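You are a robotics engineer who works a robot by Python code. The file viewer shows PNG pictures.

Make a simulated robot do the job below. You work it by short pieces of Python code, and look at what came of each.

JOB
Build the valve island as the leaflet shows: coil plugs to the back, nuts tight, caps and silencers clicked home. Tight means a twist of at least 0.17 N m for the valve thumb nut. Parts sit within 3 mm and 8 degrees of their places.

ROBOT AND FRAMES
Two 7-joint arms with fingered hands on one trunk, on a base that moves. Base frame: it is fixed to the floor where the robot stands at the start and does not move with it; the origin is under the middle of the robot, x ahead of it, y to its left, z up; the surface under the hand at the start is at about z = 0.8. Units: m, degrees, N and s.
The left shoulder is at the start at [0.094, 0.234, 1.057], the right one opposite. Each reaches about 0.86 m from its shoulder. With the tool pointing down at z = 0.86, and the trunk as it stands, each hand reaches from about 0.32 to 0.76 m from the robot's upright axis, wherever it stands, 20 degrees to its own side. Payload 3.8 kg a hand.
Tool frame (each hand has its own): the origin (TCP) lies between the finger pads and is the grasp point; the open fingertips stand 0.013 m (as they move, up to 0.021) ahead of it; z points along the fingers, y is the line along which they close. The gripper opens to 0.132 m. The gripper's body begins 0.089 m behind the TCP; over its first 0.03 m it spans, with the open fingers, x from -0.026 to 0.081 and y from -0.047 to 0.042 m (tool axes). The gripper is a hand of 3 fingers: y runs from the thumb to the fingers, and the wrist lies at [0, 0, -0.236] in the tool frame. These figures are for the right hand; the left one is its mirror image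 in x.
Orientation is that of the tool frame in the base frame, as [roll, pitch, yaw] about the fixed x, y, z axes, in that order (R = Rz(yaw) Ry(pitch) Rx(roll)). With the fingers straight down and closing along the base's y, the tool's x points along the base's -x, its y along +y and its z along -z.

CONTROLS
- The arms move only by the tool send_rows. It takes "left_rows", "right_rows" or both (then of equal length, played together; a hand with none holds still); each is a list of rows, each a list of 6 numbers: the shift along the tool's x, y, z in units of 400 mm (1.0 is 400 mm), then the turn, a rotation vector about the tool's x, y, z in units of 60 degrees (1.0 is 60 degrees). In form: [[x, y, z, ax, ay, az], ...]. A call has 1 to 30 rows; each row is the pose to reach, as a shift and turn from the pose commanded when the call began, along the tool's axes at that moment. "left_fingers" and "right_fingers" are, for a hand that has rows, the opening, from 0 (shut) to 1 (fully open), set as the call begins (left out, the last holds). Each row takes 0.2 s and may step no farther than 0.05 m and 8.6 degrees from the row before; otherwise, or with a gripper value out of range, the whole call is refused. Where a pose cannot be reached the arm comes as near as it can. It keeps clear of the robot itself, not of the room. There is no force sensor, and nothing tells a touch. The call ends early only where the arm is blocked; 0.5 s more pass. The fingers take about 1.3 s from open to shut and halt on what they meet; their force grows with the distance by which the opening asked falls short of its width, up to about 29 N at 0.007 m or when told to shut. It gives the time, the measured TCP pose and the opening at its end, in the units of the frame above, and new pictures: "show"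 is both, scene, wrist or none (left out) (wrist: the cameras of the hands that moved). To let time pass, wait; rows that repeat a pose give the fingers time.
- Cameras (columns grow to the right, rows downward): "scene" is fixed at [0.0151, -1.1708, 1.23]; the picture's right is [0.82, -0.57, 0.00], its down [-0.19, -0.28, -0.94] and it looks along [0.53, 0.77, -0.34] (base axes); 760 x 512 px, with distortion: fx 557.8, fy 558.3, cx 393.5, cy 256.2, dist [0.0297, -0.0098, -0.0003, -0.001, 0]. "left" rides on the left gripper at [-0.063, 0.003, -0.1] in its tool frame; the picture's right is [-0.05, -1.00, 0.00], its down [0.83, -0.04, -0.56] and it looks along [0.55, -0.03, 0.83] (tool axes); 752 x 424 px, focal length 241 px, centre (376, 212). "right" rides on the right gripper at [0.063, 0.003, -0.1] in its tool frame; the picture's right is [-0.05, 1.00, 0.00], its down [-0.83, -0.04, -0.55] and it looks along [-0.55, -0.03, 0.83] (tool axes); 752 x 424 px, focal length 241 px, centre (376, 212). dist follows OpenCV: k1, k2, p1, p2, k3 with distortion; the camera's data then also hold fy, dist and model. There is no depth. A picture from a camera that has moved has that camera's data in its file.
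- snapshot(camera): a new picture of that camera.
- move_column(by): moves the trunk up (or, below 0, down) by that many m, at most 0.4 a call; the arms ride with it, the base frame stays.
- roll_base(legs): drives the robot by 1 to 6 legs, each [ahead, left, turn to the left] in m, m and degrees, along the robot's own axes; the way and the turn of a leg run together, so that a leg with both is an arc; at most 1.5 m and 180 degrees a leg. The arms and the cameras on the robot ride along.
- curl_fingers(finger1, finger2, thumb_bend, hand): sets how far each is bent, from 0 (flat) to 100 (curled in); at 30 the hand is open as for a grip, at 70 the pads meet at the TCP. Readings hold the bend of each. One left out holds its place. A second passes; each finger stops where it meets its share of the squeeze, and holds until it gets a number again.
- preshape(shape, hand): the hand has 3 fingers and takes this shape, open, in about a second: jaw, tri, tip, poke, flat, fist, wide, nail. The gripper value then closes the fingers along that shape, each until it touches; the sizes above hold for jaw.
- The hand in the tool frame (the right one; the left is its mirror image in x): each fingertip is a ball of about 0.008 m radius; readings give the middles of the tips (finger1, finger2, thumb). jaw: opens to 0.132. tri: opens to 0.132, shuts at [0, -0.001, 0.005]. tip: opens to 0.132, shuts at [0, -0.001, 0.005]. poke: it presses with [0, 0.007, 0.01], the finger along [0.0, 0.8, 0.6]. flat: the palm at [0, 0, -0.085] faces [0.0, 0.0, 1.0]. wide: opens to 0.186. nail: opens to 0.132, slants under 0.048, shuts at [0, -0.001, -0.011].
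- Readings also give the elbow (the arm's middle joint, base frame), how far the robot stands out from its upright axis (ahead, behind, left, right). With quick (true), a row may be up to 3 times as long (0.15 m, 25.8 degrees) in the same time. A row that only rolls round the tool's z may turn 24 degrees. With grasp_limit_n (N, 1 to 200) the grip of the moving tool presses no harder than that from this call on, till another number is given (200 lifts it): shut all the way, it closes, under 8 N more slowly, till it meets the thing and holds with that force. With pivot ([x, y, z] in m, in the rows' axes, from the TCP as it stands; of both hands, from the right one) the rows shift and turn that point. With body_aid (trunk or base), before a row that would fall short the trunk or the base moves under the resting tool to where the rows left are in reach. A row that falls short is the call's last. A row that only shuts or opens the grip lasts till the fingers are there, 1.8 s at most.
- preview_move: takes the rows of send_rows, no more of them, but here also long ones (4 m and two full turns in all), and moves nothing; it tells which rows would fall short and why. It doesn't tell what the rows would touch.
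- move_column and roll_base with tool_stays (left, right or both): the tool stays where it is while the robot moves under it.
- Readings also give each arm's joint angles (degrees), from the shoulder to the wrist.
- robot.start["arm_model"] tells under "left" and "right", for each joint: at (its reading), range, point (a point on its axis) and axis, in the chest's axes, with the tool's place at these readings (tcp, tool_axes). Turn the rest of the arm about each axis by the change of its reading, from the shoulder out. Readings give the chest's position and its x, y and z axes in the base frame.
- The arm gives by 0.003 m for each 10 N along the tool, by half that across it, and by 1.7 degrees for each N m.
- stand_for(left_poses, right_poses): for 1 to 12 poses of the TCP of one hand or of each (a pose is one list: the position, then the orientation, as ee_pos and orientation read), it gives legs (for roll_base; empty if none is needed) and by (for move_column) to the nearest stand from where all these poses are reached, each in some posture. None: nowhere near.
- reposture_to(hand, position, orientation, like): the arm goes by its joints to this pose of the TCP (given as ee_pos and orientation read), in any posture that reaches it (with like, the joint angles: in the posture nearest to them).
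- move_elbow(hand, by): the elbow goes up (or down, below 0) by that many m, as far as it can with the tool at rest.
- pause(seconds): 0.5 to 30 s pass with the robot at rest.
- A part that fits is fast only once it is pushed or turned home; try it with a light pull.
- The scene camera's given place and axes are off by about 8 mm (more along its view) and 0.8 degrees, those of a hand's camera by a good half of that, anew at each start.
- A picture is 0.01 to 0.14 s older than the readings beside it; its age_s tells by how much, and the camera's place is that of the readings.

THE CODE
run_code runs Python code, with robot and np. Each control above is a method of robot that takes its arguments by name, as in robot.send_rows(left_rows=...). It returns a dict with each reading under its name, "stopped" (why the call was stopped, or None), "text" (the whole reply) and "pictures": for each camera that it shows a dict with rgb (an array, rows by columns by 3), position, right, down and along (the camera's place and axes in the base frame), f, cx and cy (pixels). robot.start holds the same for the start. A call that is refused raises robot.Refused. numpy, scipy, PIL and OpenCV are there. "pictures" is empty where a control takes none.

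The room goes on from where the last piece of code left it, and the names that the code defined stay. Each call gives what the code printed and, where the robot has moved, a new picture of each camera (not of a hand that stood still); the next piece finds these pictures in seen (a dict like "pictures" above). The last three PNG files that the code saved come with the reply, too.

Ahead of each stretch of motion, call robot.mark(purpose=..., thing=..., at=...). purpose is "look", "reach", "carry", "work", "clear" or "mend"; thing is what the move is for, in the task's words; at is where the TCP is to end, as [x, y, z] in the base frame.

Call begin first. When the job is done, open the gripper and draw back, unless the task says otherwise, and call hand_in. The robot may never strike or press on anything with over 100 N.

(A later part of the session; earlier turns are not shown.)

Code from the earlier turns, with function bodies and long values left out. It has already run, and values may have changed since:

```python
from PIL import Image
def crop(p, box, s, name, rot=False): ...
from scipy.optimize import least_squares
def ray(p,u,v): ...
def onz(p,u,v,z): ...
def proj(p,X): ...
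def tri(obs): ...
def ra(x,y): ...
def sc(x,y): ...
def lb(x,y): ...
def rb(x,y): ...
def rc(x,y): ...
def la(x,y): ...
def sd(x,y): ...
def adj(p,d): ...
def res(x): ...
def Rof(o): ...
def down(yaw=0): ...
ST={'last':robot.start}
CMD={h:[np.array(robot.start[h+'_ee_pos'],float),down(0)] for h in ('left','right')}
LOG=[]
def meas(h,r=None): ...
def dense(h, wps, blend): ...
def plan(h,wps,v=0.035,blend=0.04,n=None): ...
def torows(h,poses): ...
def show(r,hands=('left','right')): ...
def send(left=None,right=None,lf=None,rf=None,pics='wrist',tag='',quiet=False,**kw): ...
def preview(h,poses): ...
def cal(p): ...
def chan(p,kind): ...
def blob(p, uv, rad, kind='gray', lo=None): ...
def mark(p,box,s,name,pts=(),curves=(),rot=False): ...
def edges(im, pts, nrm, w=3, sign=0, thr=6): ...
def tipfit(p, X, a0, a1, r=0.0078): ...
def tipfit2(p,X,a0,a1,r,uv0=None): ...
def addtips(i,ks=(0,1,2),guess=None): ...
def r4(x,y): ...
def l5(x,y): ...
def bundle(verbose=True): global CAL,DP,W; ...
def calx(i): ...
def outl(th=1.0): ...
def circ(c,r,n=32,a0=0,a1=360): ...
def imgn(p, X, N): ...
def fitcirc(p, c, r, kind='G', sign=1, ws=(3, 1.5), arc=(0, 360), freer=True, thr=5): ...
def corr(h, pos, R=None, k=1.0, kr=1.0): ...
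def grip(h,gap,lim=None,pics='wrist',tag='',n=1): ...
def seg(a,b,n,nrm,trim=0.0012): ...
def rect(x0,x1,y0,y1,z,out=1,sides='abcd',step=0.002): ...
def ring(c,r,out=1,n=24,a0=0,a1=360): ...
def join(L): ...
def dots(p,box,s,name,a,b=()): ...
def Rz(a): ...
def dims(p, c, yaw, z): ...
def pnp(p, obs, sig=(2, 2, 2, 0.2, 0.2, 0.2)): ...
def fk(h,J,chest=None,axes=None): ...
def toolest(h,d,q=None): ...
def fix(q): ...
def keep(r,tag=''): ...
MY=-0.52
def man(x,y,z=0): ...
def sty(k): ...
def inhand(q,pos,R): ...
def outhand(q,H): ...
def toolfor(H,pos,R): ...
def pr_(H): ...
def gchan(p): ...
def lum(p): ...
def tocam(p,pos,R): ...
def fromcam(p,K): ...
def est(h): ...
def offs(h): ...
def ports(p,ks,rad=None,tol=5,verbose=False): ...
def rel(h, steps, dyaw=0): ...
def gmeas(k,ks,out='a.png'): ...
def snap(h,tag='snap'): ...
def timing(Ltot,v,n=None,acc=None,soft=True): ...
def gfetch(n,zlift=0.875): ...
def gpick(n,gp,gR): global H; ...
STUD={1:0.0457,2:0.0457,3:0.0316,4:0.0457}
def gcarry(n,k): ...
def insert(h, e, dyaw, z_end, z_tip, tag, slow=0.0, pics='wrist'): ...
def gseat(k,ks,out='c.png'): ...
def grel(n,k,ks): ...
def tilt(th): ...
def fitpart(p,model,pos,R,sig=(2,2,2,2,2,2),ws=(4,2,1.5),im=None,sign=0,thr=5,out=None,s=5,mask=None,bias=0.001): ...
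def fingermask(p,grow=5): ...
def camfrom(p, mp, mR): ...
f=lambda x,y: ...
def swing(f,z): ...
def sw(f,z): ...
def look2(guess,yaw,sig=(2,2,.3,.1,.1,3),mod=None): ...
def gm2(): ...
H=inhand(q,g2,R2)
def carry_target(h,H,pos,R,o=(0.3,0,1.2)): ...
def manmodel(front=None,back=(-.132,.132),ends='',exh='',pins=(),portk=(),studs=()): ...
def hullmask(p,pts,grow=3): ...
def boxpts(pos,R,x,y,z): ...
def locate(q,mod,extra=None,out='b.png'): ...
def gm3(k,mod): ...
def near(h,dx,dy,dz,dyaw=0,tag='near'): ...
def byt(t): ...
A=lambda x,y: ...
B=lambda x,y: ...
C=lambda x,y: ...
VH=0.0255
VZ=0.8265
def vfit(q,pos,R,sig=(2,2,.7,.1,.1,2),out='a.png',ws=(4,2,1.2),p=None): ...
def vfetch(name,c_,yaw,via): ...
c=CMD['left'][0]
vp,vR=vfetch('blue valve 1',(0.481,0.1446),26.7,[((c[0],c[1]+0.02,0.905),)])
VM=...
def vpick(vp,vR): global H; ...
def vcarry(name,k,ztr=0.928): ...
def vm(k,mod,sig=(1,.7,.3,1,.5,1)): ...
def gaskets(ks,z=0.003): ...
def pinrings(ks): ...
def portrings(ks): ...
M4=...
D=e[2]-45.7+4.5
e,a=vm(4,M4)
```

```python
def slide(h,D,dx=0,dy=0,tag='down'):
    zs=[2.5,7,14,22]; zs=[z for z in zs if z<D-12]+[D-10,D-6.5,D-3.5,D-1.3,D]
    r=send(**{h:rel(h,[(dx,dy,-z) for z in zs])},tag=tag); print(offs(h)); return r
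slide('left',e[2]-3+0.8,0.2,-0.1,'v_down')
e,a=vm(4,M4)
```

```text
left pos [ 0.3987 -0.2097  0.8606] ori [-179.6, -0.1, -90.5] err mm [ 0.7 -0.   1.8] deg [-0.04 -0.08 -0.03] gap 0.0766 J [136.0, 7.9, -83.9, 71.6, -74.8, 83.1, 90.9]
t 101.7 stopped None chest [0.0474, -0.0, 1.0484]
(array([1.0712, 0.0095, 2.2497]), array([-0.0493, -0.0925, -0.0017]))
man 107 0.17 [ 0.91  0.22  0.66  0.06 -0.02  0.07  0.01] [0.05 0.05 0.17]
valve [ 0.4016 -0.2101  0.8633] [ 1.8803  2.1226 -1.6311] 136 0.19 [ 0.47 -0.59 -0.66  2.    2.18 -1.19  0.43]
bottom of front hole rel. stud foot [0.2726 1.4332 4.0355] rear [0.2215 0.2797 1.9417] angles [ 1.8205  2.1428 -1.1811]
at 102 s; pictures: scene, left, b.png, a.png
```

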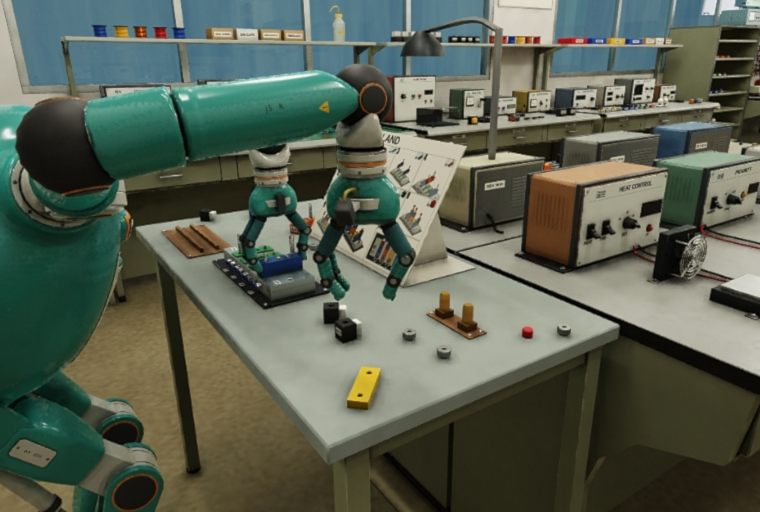

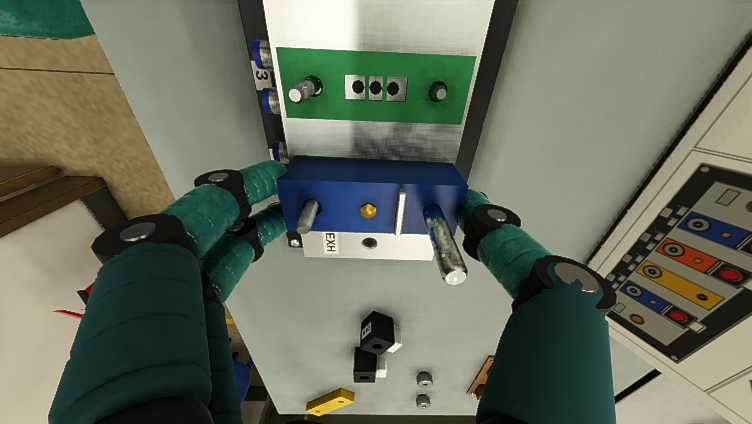

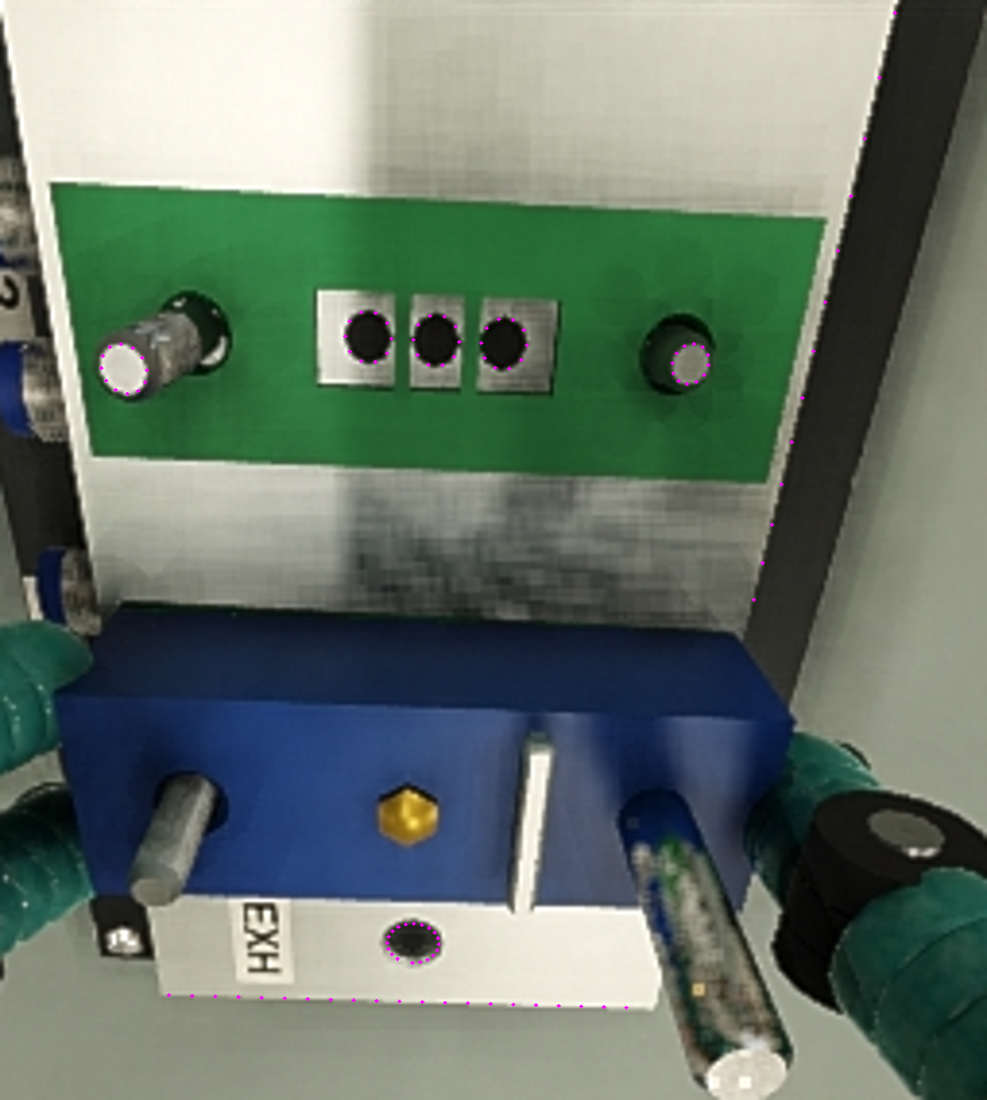

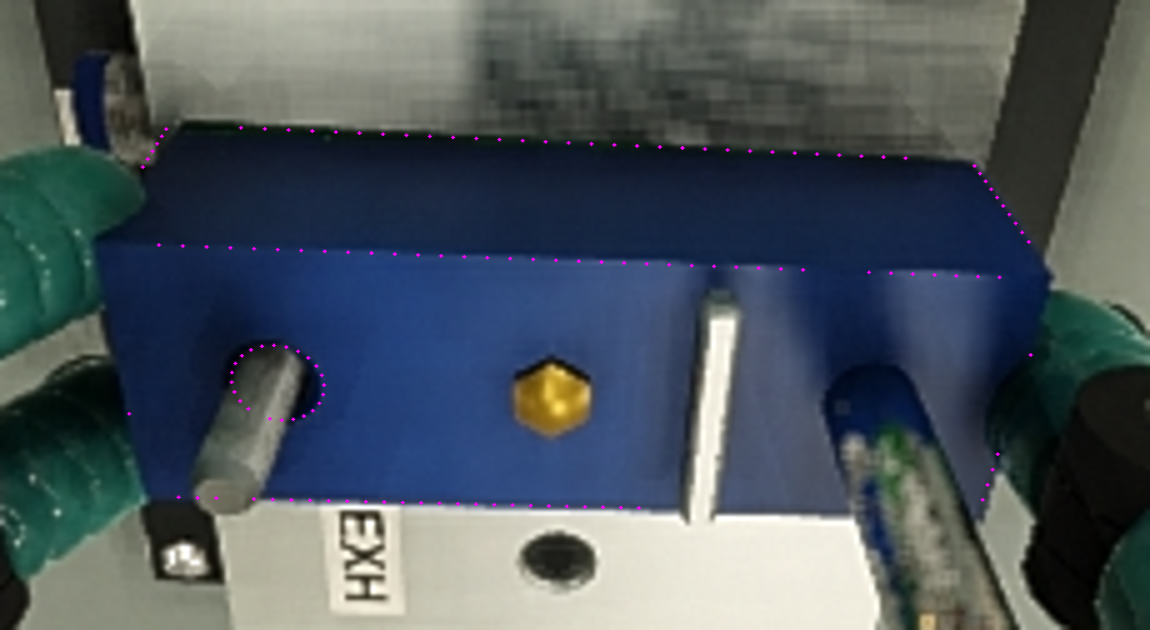

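```python
VMS=join([seg((-.038,.014,0),(.038,.014,0),38,(0,1,0)),seg((-.028,-.014,0),(.008,-.014,0),20,(0,-1,0))]+rect(-.042,.042,-.013,.013,0,sides='cd')+[seg((-.042,.014,-VH),(-.042,.014,-0.002),10,(-1,0,0)),seg((.042,.014,-VH),(.042,.014,-0.002),10,(1,0,0))])
def vrel(name,k,mod):
    robot.mark(purpose='clear',thing=name,at=[float(v) for v in CMD['left'][0]])
    grip('left',0.104,tag='v_rel'); q=LOG[-1]; p=cal(q); g0=man(0,sty(k),0.003+VH); R0=Rz(MY)
    ex=hullmask(p,boxpts(g0,R0,(-.042,.042),(-.014,.014),(0,-VH)))|hullmask(p,boxpts(g0,R0,(.023,.033),(-.005,.005),(0,.041)))
    p,pp=locate(q,mod,ex,out=None)
    vp,vR,info=fitpart(pp,VMS,g0,R0,sig=(1,1,1,.3,1,1),ws=(3,2,1.2),thr=3,out='c.png',mask=fingermask(p,2),bias=0.2)
    e=Rz(-MY).apply(vp-g0)*1000; a=(Rz(-MY)*vR).as_euler('xyz',degrees=True); print('seated',e,a,info['med']); return np.abs(e).max()<1.8 and np.abs(a).max()<2
if vrel('blue valve 1',4,M4):
    c=CMD['left'][0]
    vp,vR=vfetch('blue valve 2',(0.5708,0.3443),-121.7,[((c[0],c[1]+0.015,0.915),),((c[0]+0.01,c[1]+0.10,0.92),down(80))])
```

```text
left pos [ 0.3986 -0.2104  0.8606] ori [-179.5, -0.1, -90.5] err mm [ 0.6 -0.7  1.8] deg [-0.04 -0.18 -0.03] gap 0.1023 J [136.0, 7.9, -84.0, 71.7, -74.8, 83.0, 90.9]
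t 103.0 stopped None chest [0.0475, -0.0, 1.0483]
man 108 0.16 [ 0.88  0.43  0.8   0.09 -0.03  0.05 -0.02] [0.05 0.05 0.17]
seated [0.047  0.786  1.1239] [-0.2102 -0.3015  0.2169] 0.17
left pos [0.571  0.3456 0.8322] ori [179.8, 0.0, 148.3] err mm [-0.6  0.   0.7] deg [ 0.17 -0.11  0.  ] gap 0.1024 J [106.8, 79.6, -76.2, 87.0, -82.8, 85.4, -89.7]
t 108.5 stopped None chest [0.0475, -0.0001, 1.0481]
25 (array([0.1807, 0.5529, 0.5854]), array([ 0.1646, -0.1153,  0.0106]))
valve [0.5709 0.3448 0.8271] [   0.1029    0.0242 -122.2033] 141 0.18 [ 0.13  0.48  0.62 -0.03 -0.1  -0.5  -0.05]
(array([ 0.61, -1.71,  4.88]), array([-179.95,    0.17,  -89.48]))
at 108 s; pictures: scene, left, c.png, a.png
```

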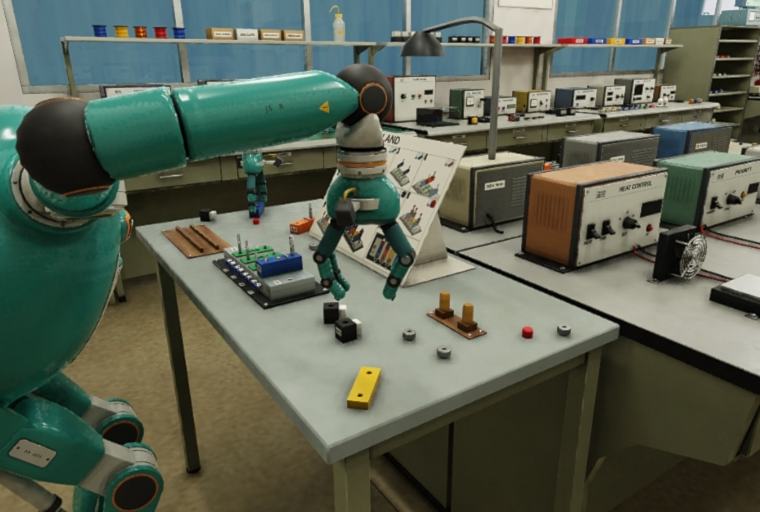

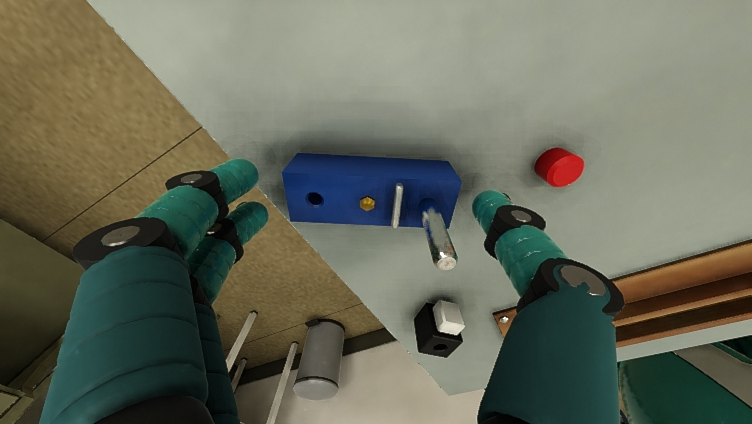

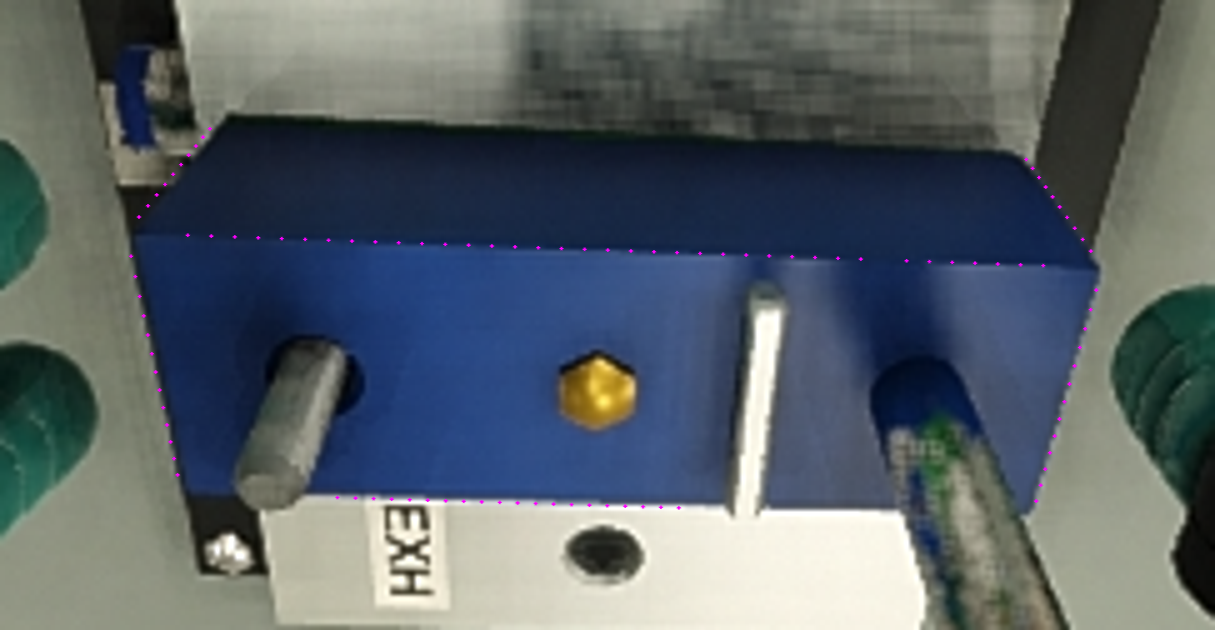

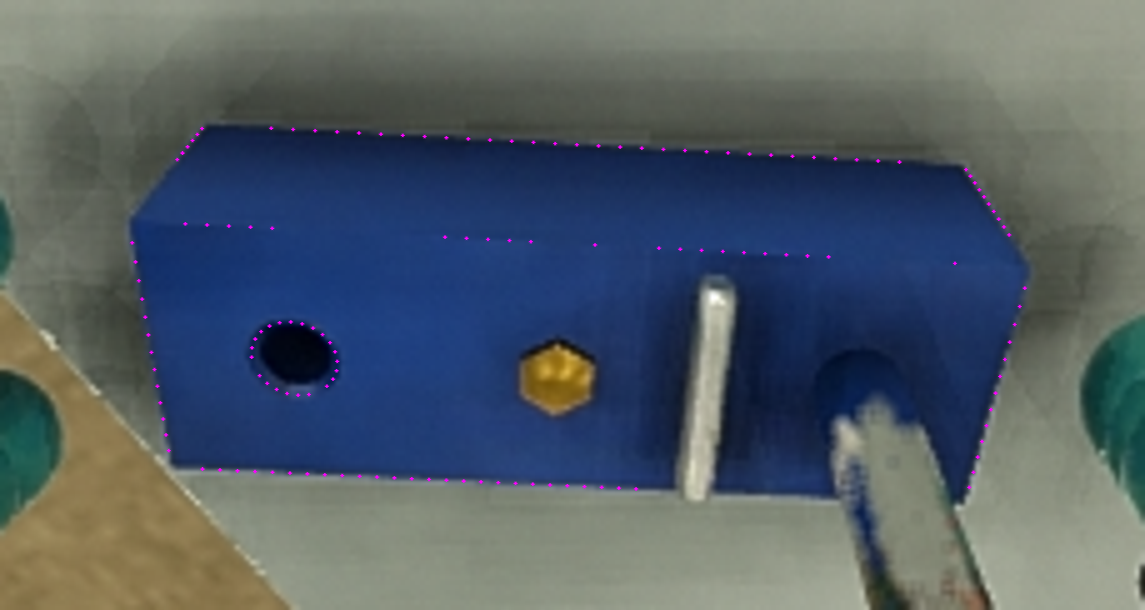

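```python
VH=0.0258
M1v=join([manmodel(front=[(0.097,0.132)],back=(-0.02,0.132),ends='L',exh='L')]+pinrings((1,)))
if vpick(vp,vR):
    vcarry('blue valve 2',1); e,a=vm(1,M1v)
```

```text
left pos [0.573  0.3478 0.8236] ori [179.8, 0.0, 148.3] err mm [1.9 1.8 0.5] deg [ 0.17 -0.11  0.  ] gap 0.0761 J [106.0, 79.4, -76.3, 86.9, -83.1, 84.6, -89.8]
t 111.0 stopped None chest [0.0476, -0.0, 1.0482]
[[-0.0126, 0.0452, 0.0043], [0.0126, 0.0452, 0.0052], [0.0001, -0.05, 0.0034]]
valve [0.5707 0.3456 0.8262] [   0.3308    0.5786 -122.6049] 122 0.14 [-0.22  0.78 -0.96  0.35 -0.49 -0.4   0.19]
in hand (array([ 0.88, -2.76, -2.07]), array([-179.65,   -0.38,  -89.13]))
left pos [ 0.3999 -0.0644  0.9145] ori [-179.7, -0.6, -89.5] err mm [1.2 0.1 1. ] deg [-0.25  0.07  0.15] gap 0.076 J [135.5, 35.7, -80.4, 102.8, -72.1, 85.0, 96.2]
t 116.7 stopped None chest [0.0474, -0.0, 1.0488]
26 (array([1.1658, 0.0618, 1.1855]), array([-0.2366,  0.0499,  0.1121])) [[-0.0126, 0.0452, 0.0043], [0.0126, 0.0452, 0.0052], [0.0001, -0.05, 0.0034]]
man 74 0.16 [ 1.31  1.01  2.03  0.01  0.   -0.   -0.29] [0.12 0.1  0.42]
valve [ 0.4024 -0.0652  0.9165] [-0.446   0.2233 -0.4643] 134 0.14 [ 0.07  0.1  -0.03 -0.22  0.17 -0.    0.12]
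bottom of front hole rel. stud foot [ 0.3264 -0.037  54.5122] rear [ 0.326   0.0182 54.2946] angles [-0.4517  0.2226  0.0565]
at 117 s; pictures: scene, left, c.png, b.png, a.png
```

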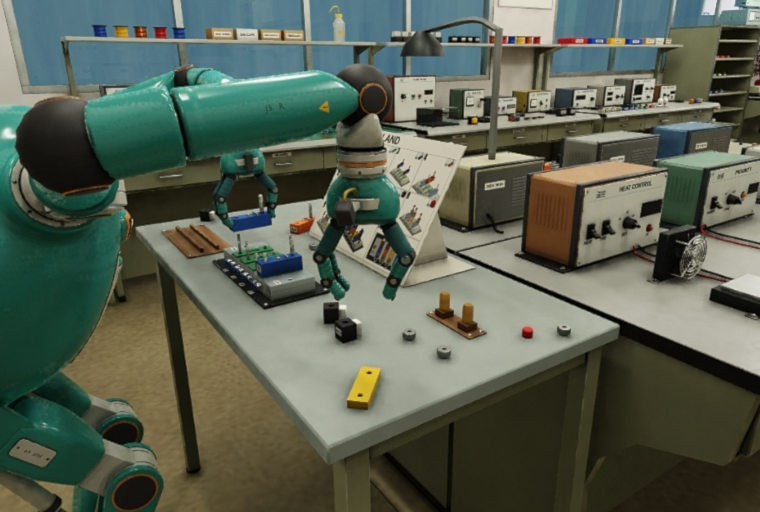

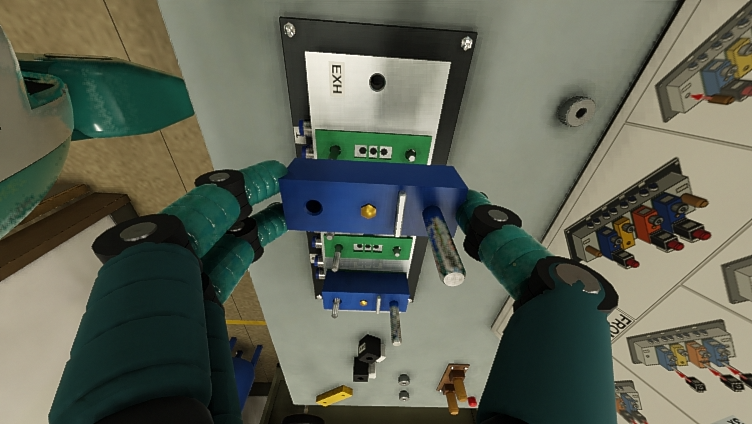

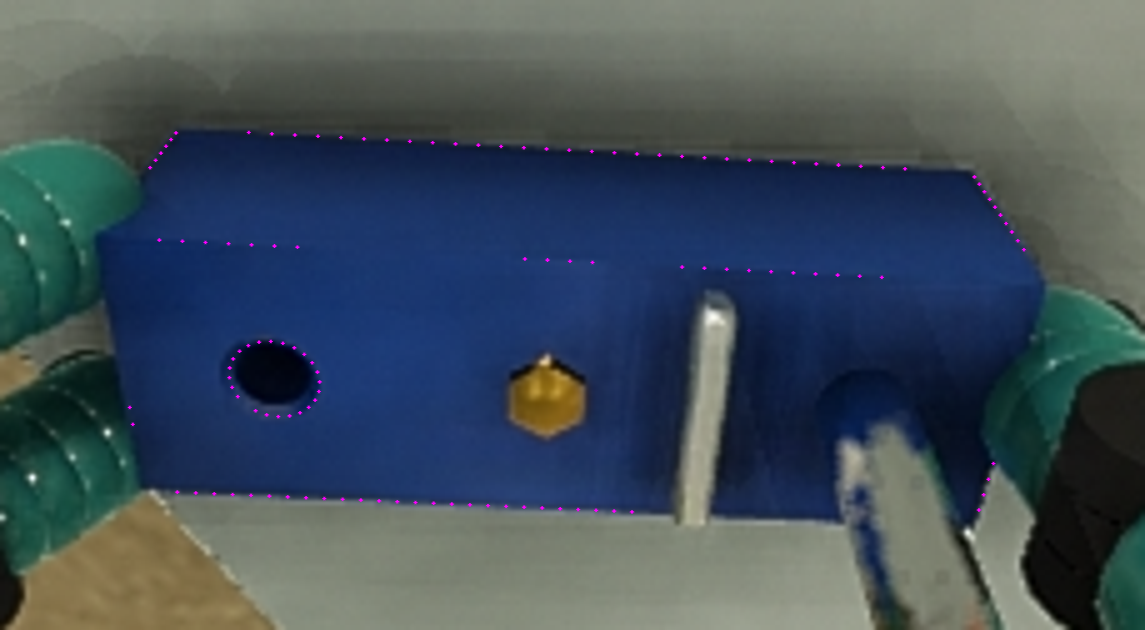

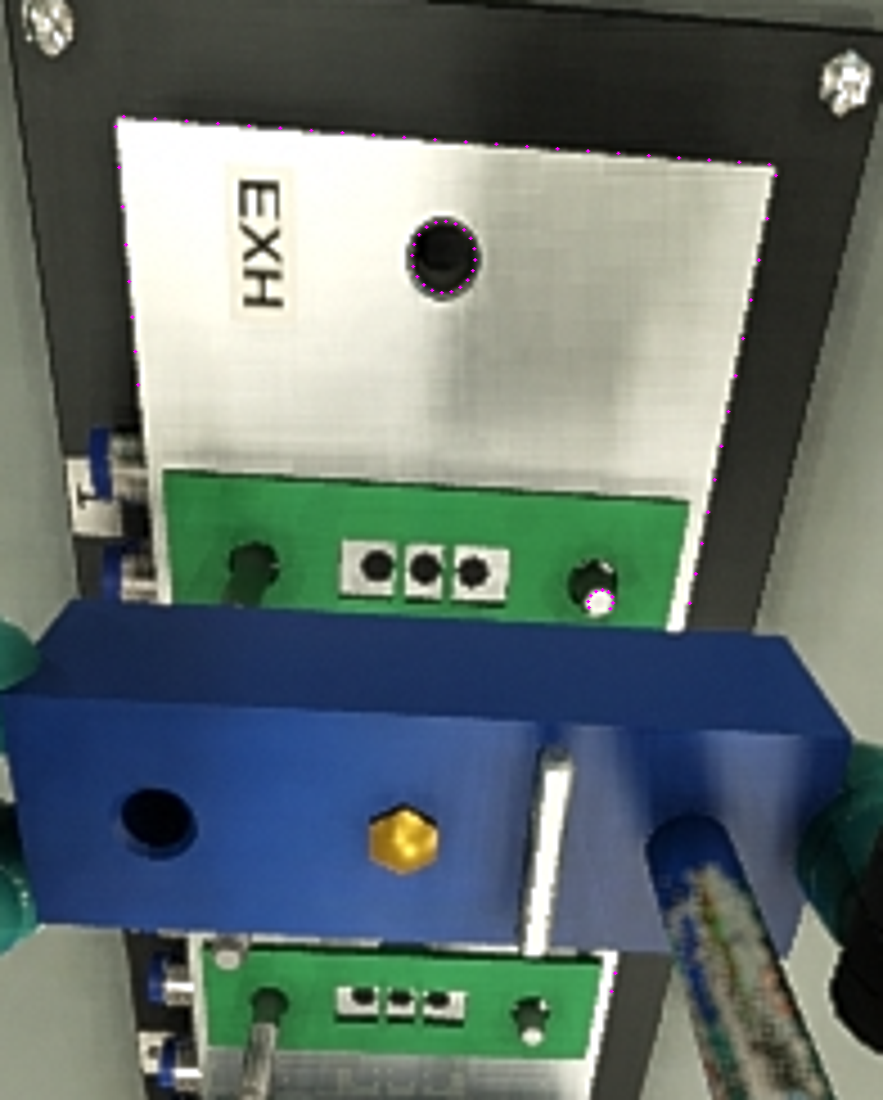

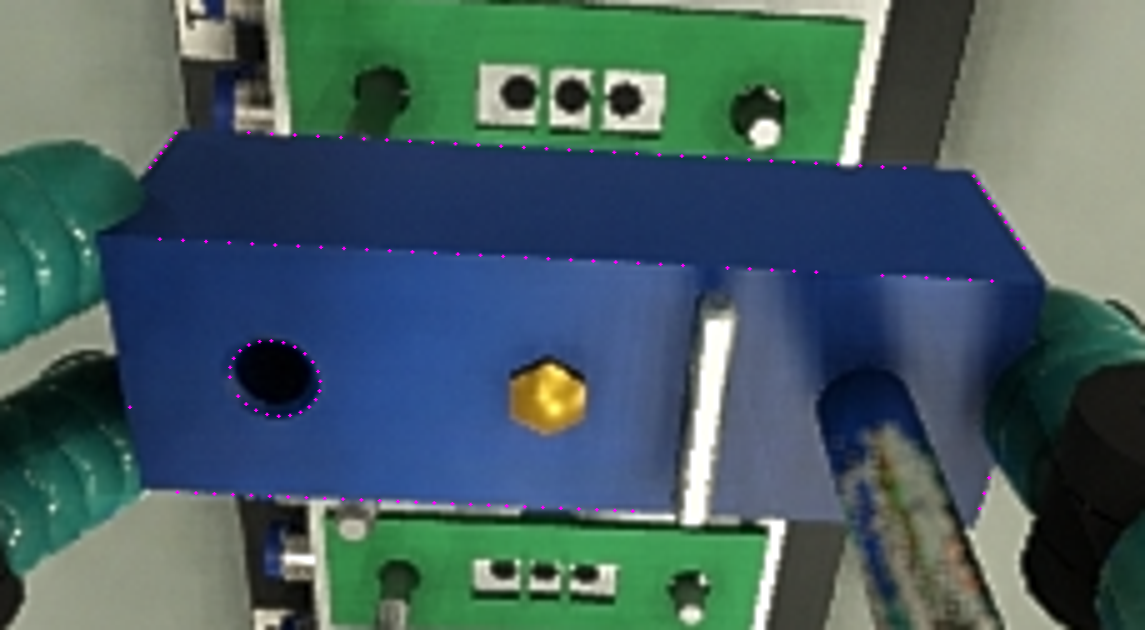

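```python
def vinsert(k,mod,e,a,dy=-0.2):
    q0=LOG[-1]; D=e[2]-45.7+5.5; cx,cy=-0.7*e[0],-0.7*e[1]+dy
    send(rel('left',[(cx,cy,-z) for z in (2,5,D-6.5,D-4.3,D-2,D)],-a[2]*0.7),tag='v_on'); print(offs('left'))
    e2,a2=vm(k,mod)
    ok=abs(a2[1]-a[1])<0.7 and abs(a2[0]-a[0])<1 and e2[2]<43.5 and np.abs(e2[:2]).max()<1.3
    if ok:
        slide('left',e2[2]-3+1.5,-0.4*e2[0],-0.4*e2[1]-0.1,'v_down')
        crop(LOG[-1],(240,110,510,310),4,'a.png')
    return ok
ok=vinsert(1,M1v,e,a); print(ok)
```

```text
left pos [ 0.3991 -0.0641  0.9004] ori [-179.7, -0.6, -89.5] err mm [0.7 0.6 1.2] deg [-0.25  0.07  0.19] gap 0.076 J [134.3, 35.4, -81.3, 103.5, -73.6, 83.8, 96.7]
t 118.1 stopped None chest [0.0475, -0.0, 1.0488]
(array([1.1463, 0.4481, 1.3724]), array([-0.2502,  0.0416,  0.1543]))
man 66 0.12 [ 0.78  1.12  3.08  0.    0.    0.03 -0.42] [0.13 0.08 0.4 ]
valve [ 0.4022 -0.0649  0.9024] [-0.3241  0.2689 -0.4406] 133 0.15 [ 0.05  0.14 -0.02 -0.11  0.18 -0.01  0.09]
bottom of front hole rel. stud foot [ 0.64    0.1279 39.3083] rear [ 0.6394  0.1791 39.0488] angles [-0.3275  0.2655  0.0524]
left pos [ 0.4004 -0.0664  0.8623] ori [-179.7, -0.6, -89.5] err mm [ 2.2 -1.6  0.9] deg [-0.25  0.07  0.19] gap 0.076 J [131.1, 34.1, -83.8, 104.6, -77.6, 80.8, 97.9]
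t 120.3 stopped None chest [0.0474, -0.0, 1.0488]
(array([ 1.6976, -1.0874,  1.1149]), array([-0.2432,  0.0979,  0.1125]))
True
at 120 s; pictures: scene, left, b.png, a.png
```

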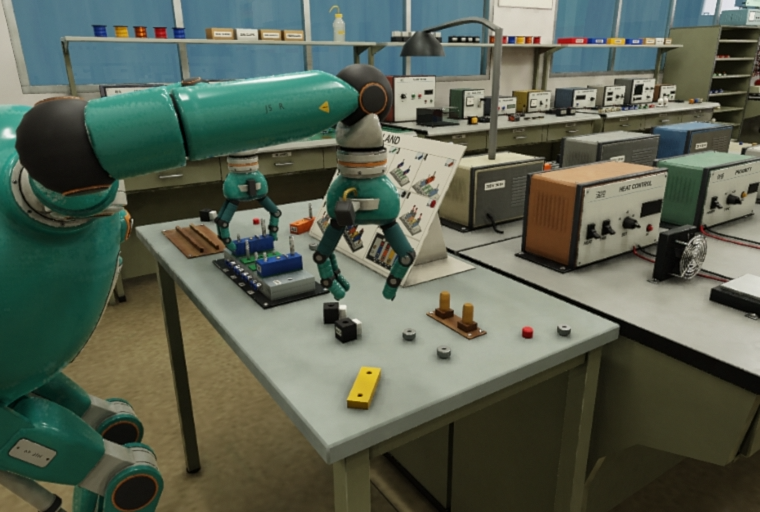

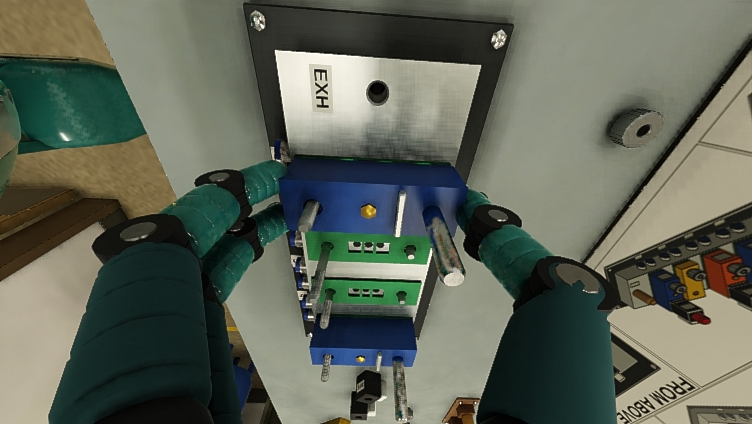

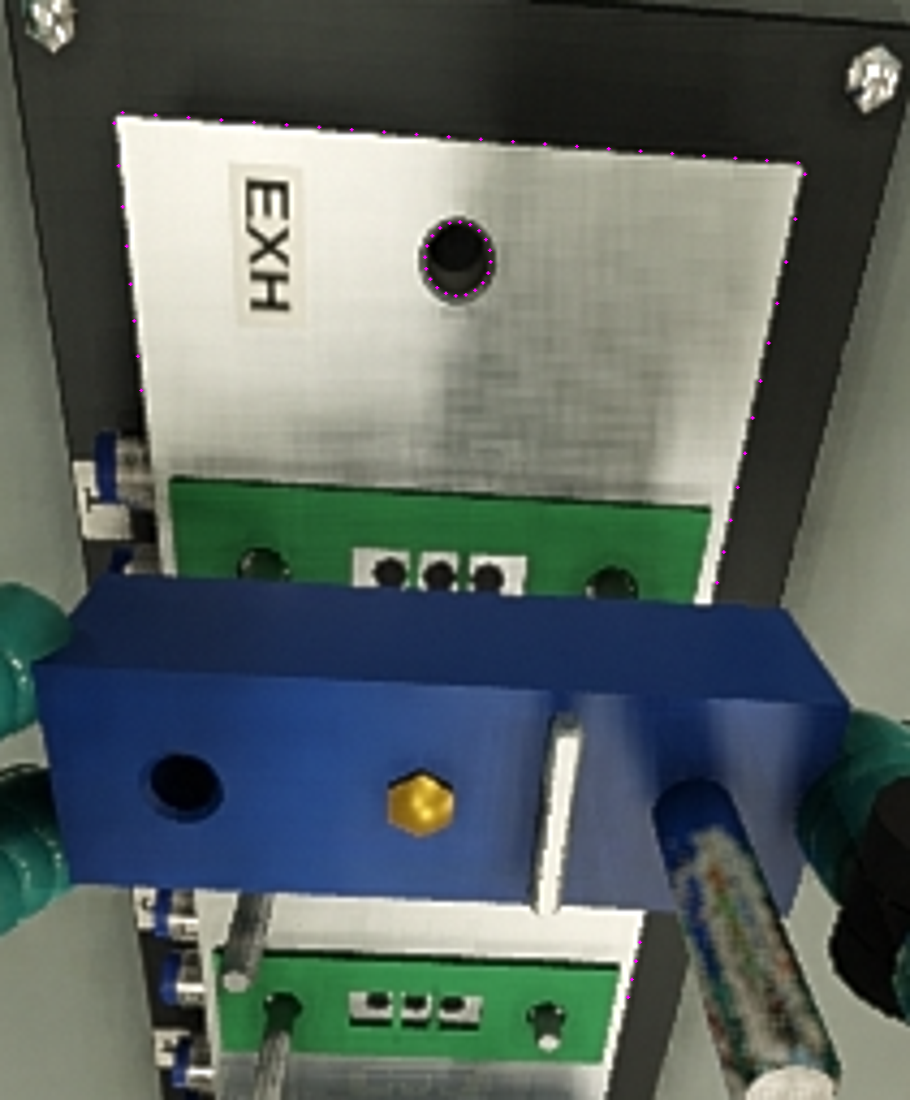

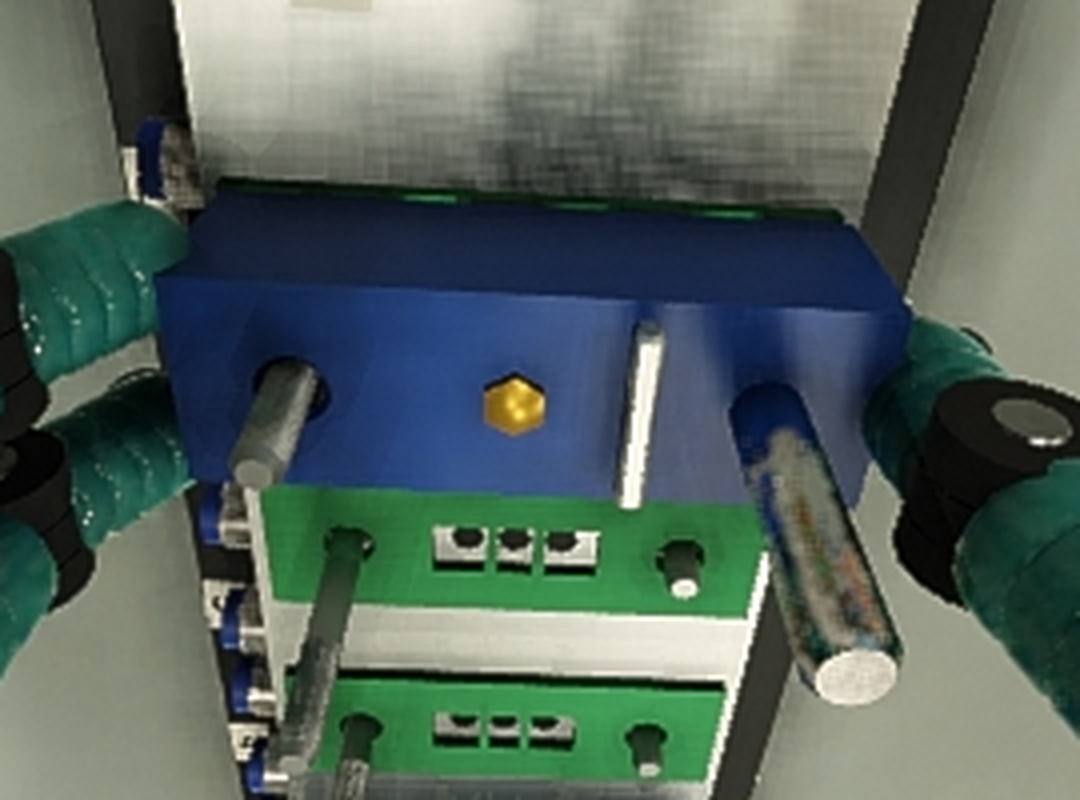

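```python
def manmodel(front=None,back=(-.132,.132),ends='',exh='',pins=(),portk=(),studs=()):
    L=[]
    if back: L.append(seg((.045,back[0],0),(.045,back[1],0),int((back[1]-back[0])/0.005),(1,0,0)))
    for fr in (front or []): L.append(seg((-.045,fr[0],0),(-.045,fr[1],0),int((fr[1]-fr[0])/0.004),(-1,0,0)))
    if 'L' in ends: L.append(seg((-.045,.132,0),(.045,.132,0),22,(0,1,0)))
    if 'R' in ends: L.append(seg((-.045,-.132,0),(.045,-.132,0),22,(0,-1,0)))
    if 'L' in exh: L+=ring((0,.118,0),0.0051,-1,20)
    if 'R' in exh: L+=ring((0,-.118,0),0.0051,-1,20)
    for k in pins: L+=ring((.028,sty(k),0.010),0.002,1,10)
    for k in studs: L+=ring((-.028,sty(k),STUD[k]),0.002,1,10)
    for k in portk:
        for dx in (-.008,0,.008): L+=ring((dx,sty(k),0.0005),0.0027,-1,12)
    return join(L)
M1v=manmodel(front=[(0.097,0.132)],back=(-0.02,0.132),ends='L',exh='L',pins=(2,3))
ok=vrel('blue valve 2',1,M1v); print(ok)
p=cal(byt('g4_pre')); print('cap2',onz(p,741,330,0.813)); crop(p,(600,200,752,424),5,'a.png')
p=cal([q for q in LOG if q['tag']=='v_pre'][0]); print('orange hole',onz(p,483,304.5,VZ),'FR',onz(p,457,316,VZ),'FL',onz(p,464,291,VZ),'leaflet corner',onz(p,452,311,0.801))
```

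```text
left pos [ 0.4003 -0.0664  0.8623] ori [-179.7, -0.6, -89.5] err mm [ 2.1 -1.6  0.9] deg [-0.25  0.07  0.19] gap 0.1037 J [131.1, 34.1, -83.8, 104.6, -77.6, 80.8, 98.0]
t 121.7 stopped None chest [0.0474, -0.0, 1.0488]
man 84 0.17 [ 0.81 -0.17  1.1   0.   -0.    0.01 -0.2 ] [0.09 0.05 0.15]
seated [-0.4558  0.3415  0.7469] [-0.508  -0.9178  0.909 ] 0.15
True
cap2 [0.6719 0.1554 0.813 ]
orange hole [0.5875 0.11   0.8265] FR [0.5805 0.0909 0.8265] FL [0.5666 0.1147 0.8265] leaflet corner [0.6035 0.0674 0.801 ]
at 122 s; pictures: scene, left, c.png, a.png
```

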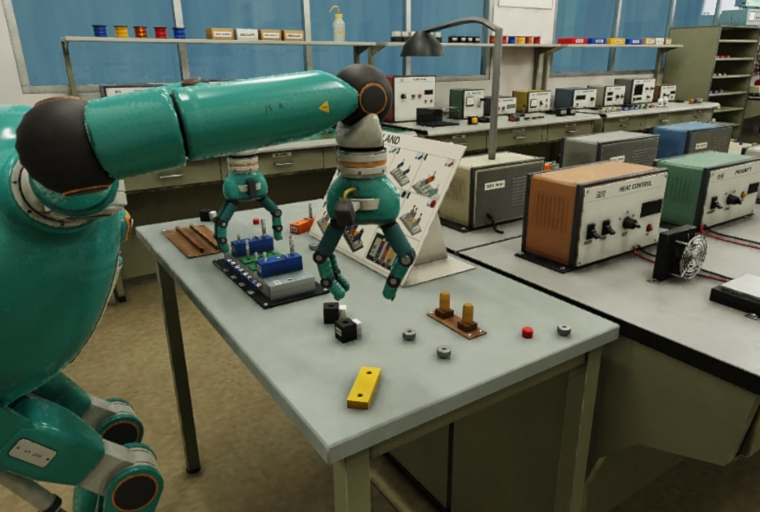

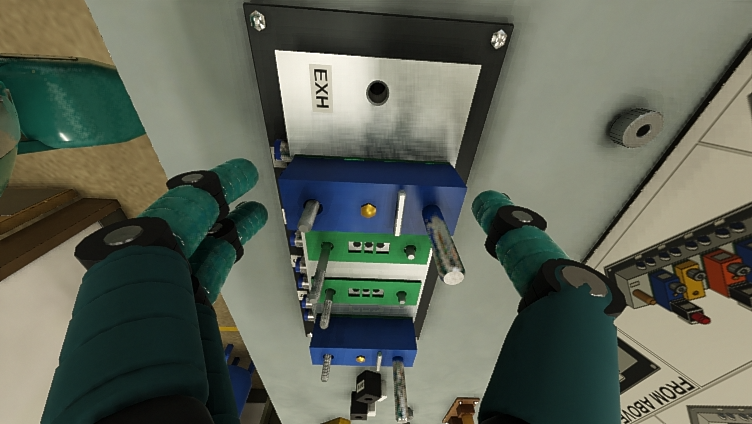

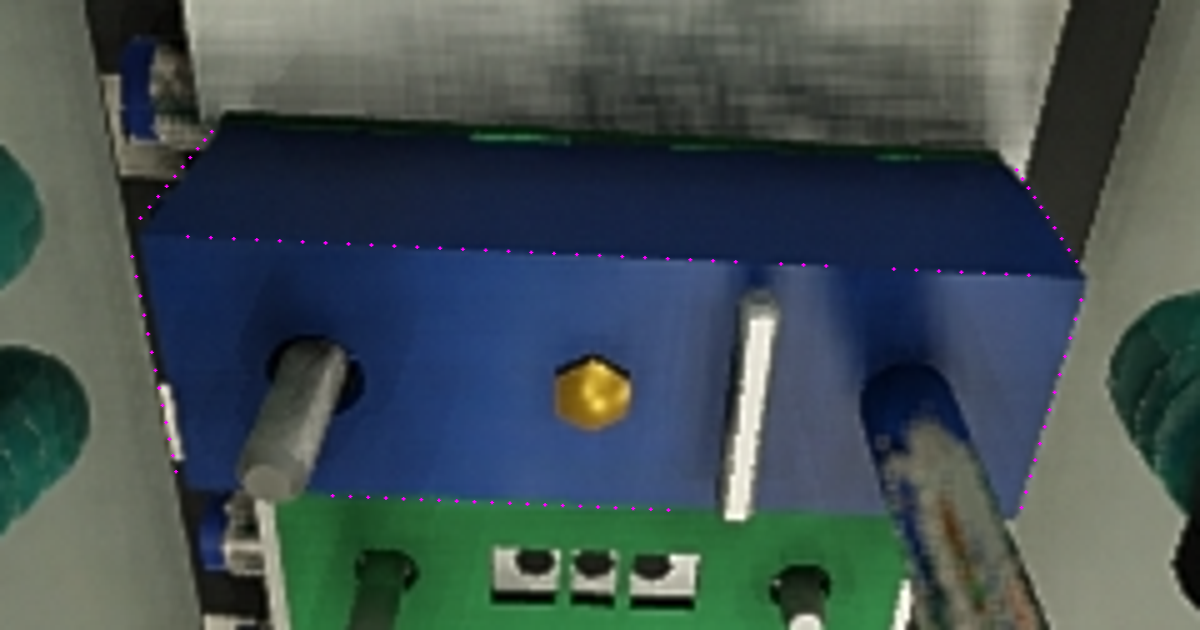

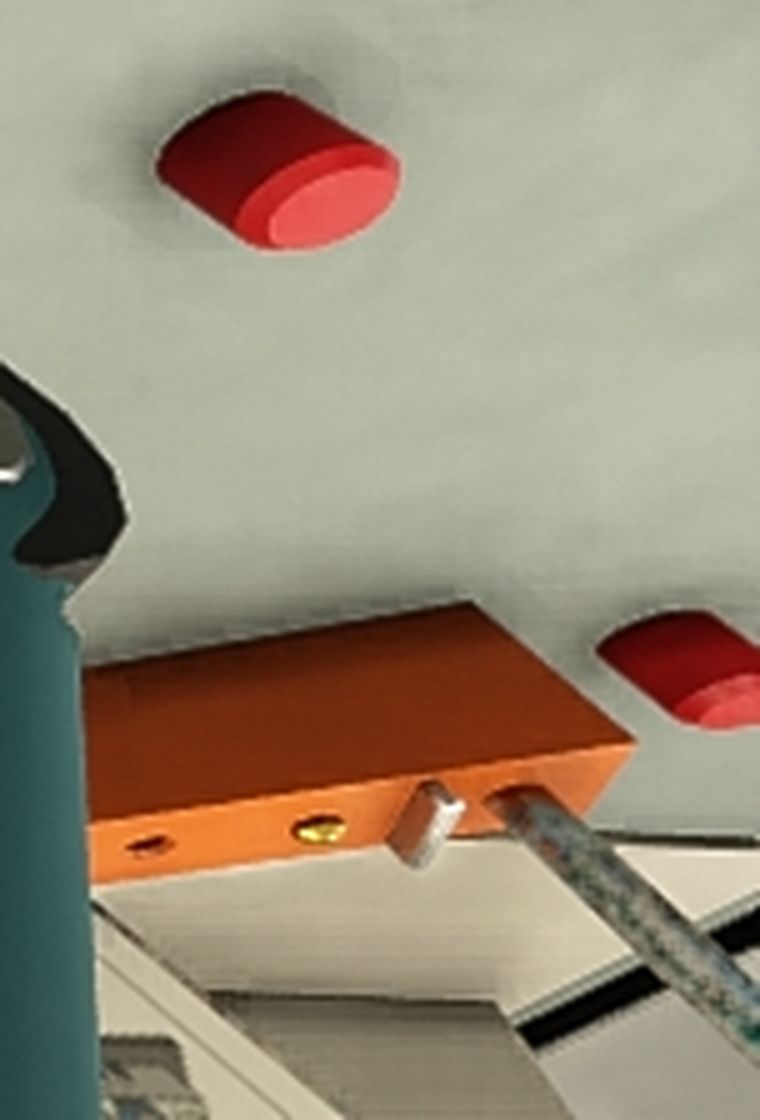

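```python
vps=[q for q in LOG if q['tag']=='v_pre']
views=[cal(vps[0]),cal(vps[1]),cal(byt('g4_pre')),cal(byt('g3_pre')),calx(2)]
def cylsil(p,c,r,z0,z1,n=10):
    # silhouette lines of an upright cylinder as seen from p (model points relative to c)
    d=p['position'][:2]-np.array(c[:2]); D=np.linalg.norm(d); a=np.arctan2(d[1],d[0]); b=np.arccos(min(r/D,1)); L=[]
    for s in (1,-1):
        u=np.array([np.cos(a+s*b),np.sin(a+s*b),0]); L.append(seg(r*u+[0,0,z0],r*u+[0,0,z1],n,u,trim=0.0005))
    return L,np.degrees(a),np.degrees(b)
def multifit(views,build,x0,sig,ws=(4,2,1.2),imf=None,outs=None,thr=4):
    x=np.array(x0,float)
    for w in ws:
        data=[]
        for p in views:
            P,T,N=build(p,x); a=proj(p,P); t=proj(p,P+1e-4*T)-a; n=np.stack([t[:,1],-t[:,0]],1); n/=np.linalg.norm(n,axis=1)[:,None]
            e,ok=edges(p['rgb'].astype(float) if imf is None else imf(p),a,n,w,0,thr)
            m=fingermask(p,2); ok&=~m[np.clip(e[:,1].round().astype(int),0,m.shape[0]-1),np.clip(e[:,0].round().astype(int),0,m.shape[1]-1)]
            data.append((p,e,n,ok))
        f=lambda x:np.concatenate([((proj(p,build(p,x)[0])-e)*n).sum(1)[ok]/0.5 for p,e,n,ok in data]+[(x-x0)/np.array(sig)])
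        s=least_squares(f,x,loss='soft_l1',f_scale=0.7,x_scale=np.array(sig)); x=s.x
    if outs:
        ims=[]
        for p,e,n,ok in data:
            a=proj(p,build(p,x)[0]); c=a.mean(0); h=int(max(np.ptp(a,axis=0))/2+14); box=(int(c[0]-h),int(c[1]-h),int(c[0]-h)+2*h,int(c[1]-h)+2*h)
            dots(p,box,440/(2*h),'/tmp/t.png',a[ok]); ims.append(np.array(Image.open('/tmp/t.png').resize((440,440))))
        Image.fromarray(np.hstack(ims[:3])).save(outs)
    return x,float(np.median(np.abs(s.fun))*0.5),np.sqrt(np.diag(np.linalg.inv(s.jac.T@s.jac)))
def shift(L,c): return [(P+c,T,N) for P,T,N in L]
def capb(p,x):
    c=np.array([x[0],x[1],x[2]])/1000; r,h,rt=x[3]/1000,x[4]/1000,x[5]/1000
    L,a,b=cylsil(p,c,r,0.001,h-0.003)
    L+=ring((0,0,0),r,1,14,a-b+8,a+b-8)+ring((0,0,h),rt,1,24)
    return join(shift(L,c))
x,med,sd=multifit(views,capb,np.array([531.5,252.3,801,9,16,7.]),[3,3,2,2,3,2],outs='a.png'); print(x,med,sd); CAP0=x
x,med,sd=multifit([cal(byt('g4_pre')),cal(byt('g4_low'))],capb,np.r_[672,157,x[2:]],[5,5,.01,.01,.01,.01],ws=(6,4,2,1.2),outs='b.png'); print(x,med,sd); CAP2=x
p=cal(byt('g4_low')); print('orange rear top corner',onz(p,600+636/5-.5,200+742/5-.5,VZ),onz(p,600+472/5-.5,200+602/5-.5,0.801))
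```

```text
[530.823  251.9959 801.2203   8.8498  14.2668   7.1303] 0.42146771820712847 [0.0533 0.0333 0.1081 0.0401 0.1245 0.0459]
[681.1591 146.8778 801.2203   8.8483  14.2668   7.1308] 0.2497960004615878 [0.2322 0.1812 0.01   0.0103 0.01   0.01  ]
orange rear top corner [0.5996 0.1814 0.8265] [0.6085 0.176  0.801 ]
at 122 s; pictures: a.png, t.png, b.png
```

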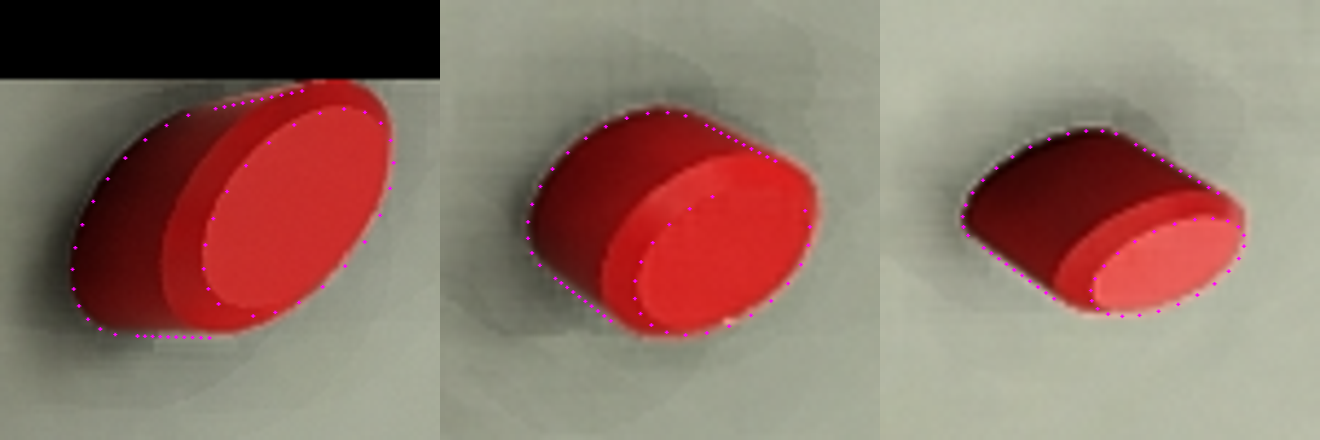

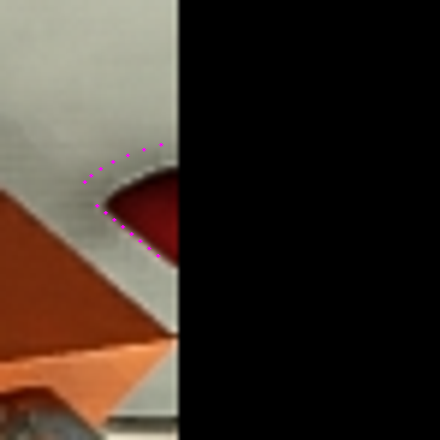

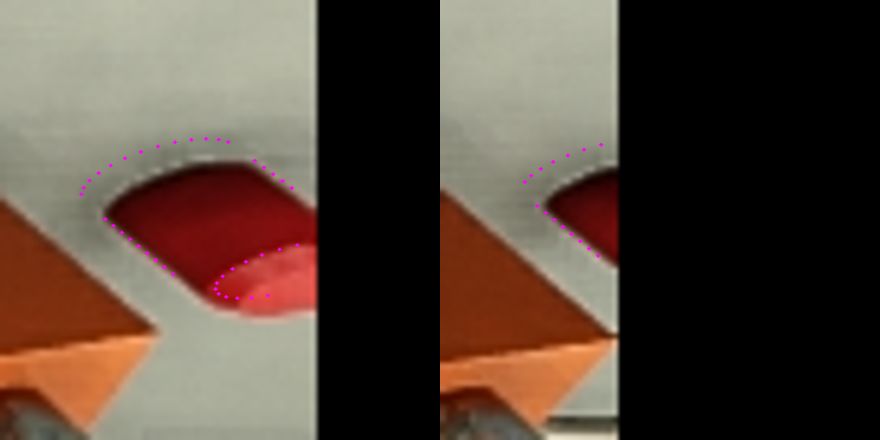

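```python
x,med,sd=multifit([cal(byt('g4_pre')),cal(byt('g4_low'))],capb,np.r_[689,143,801.2,9,14,7],[5,5,.01,.01,.01,.01],ws=(3,2,1.2)); print(x,med,sd); CAP2=x
def vfetch(name,c_,yaw,via,op=0.104,up=0.008):
    g=np.array([c_[0],c_[1],VZ-0.003]); g[:2]-=0.0015*np.array([np.cos(np.radians(yaw)),np.sin(np.radians(yaw))])
    robot.mark(purpose='reach',thing=name,at=[float(v) for v in g])
    pl=plan('left',via+[((g[0],g[1],0.90),down(90+yaw)),(g+[0,0,up],)],v=0.04,blend=0.035)
    send(pl,lf=op,tag='v_pre'); print(len(pl),offs('left'))
    q=LOG[-1]; vp,vR=vfit(q,(c_[0],c_[1],VZ),Rz(yaw),ws=(5,3,2,1.2)); print(pr_(inhand(q,vp,vR)))
    return vp,vR
c=CMD['left'][0]
vp,vR=vfetch('orange valve',(0.6131,0.1214),24,[((c[0],c[1]+0.03,0.915),),((0.46,0.11,0.92),down(100))],op=0.098,up=0.014)
```

```text
[689.3549 141.9923 801.1999   8.9982  14.       7.0003] 0.14020157659249377 [0.1995 0.1668 0.01   0.0105 0.01   0.01  ]
left pos [0.6118 0.1214 0.8399] ori [180.0, 0.1, -65.9] err mm [0.1 0.6 2.4] deg [0.09 0.04 0.1 ] gap 0.0952 J [122.3, 49.7, -88.0, 73.9, -78.0, 83.6, 73.8]
t 125.4 stopped None chest [0.0468, 0.0005, 1.0474]
16 (array([0.3061, 1.4301, 2.3425]), array([0.0751, 0.0873, 0.0919]))
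valve [0.6123 0.1215 0.8269] [ 0.0632  0.0336 24.3677] 159 0.16 [-0.81  0.07  0.43  0.04  0.06  0.37 -0.01]
(array([ 0.75, -0.25, 12.34]), array([179.98,   0.02, -90.32]))
at 125 s; pictures: scene, left, a.png
```

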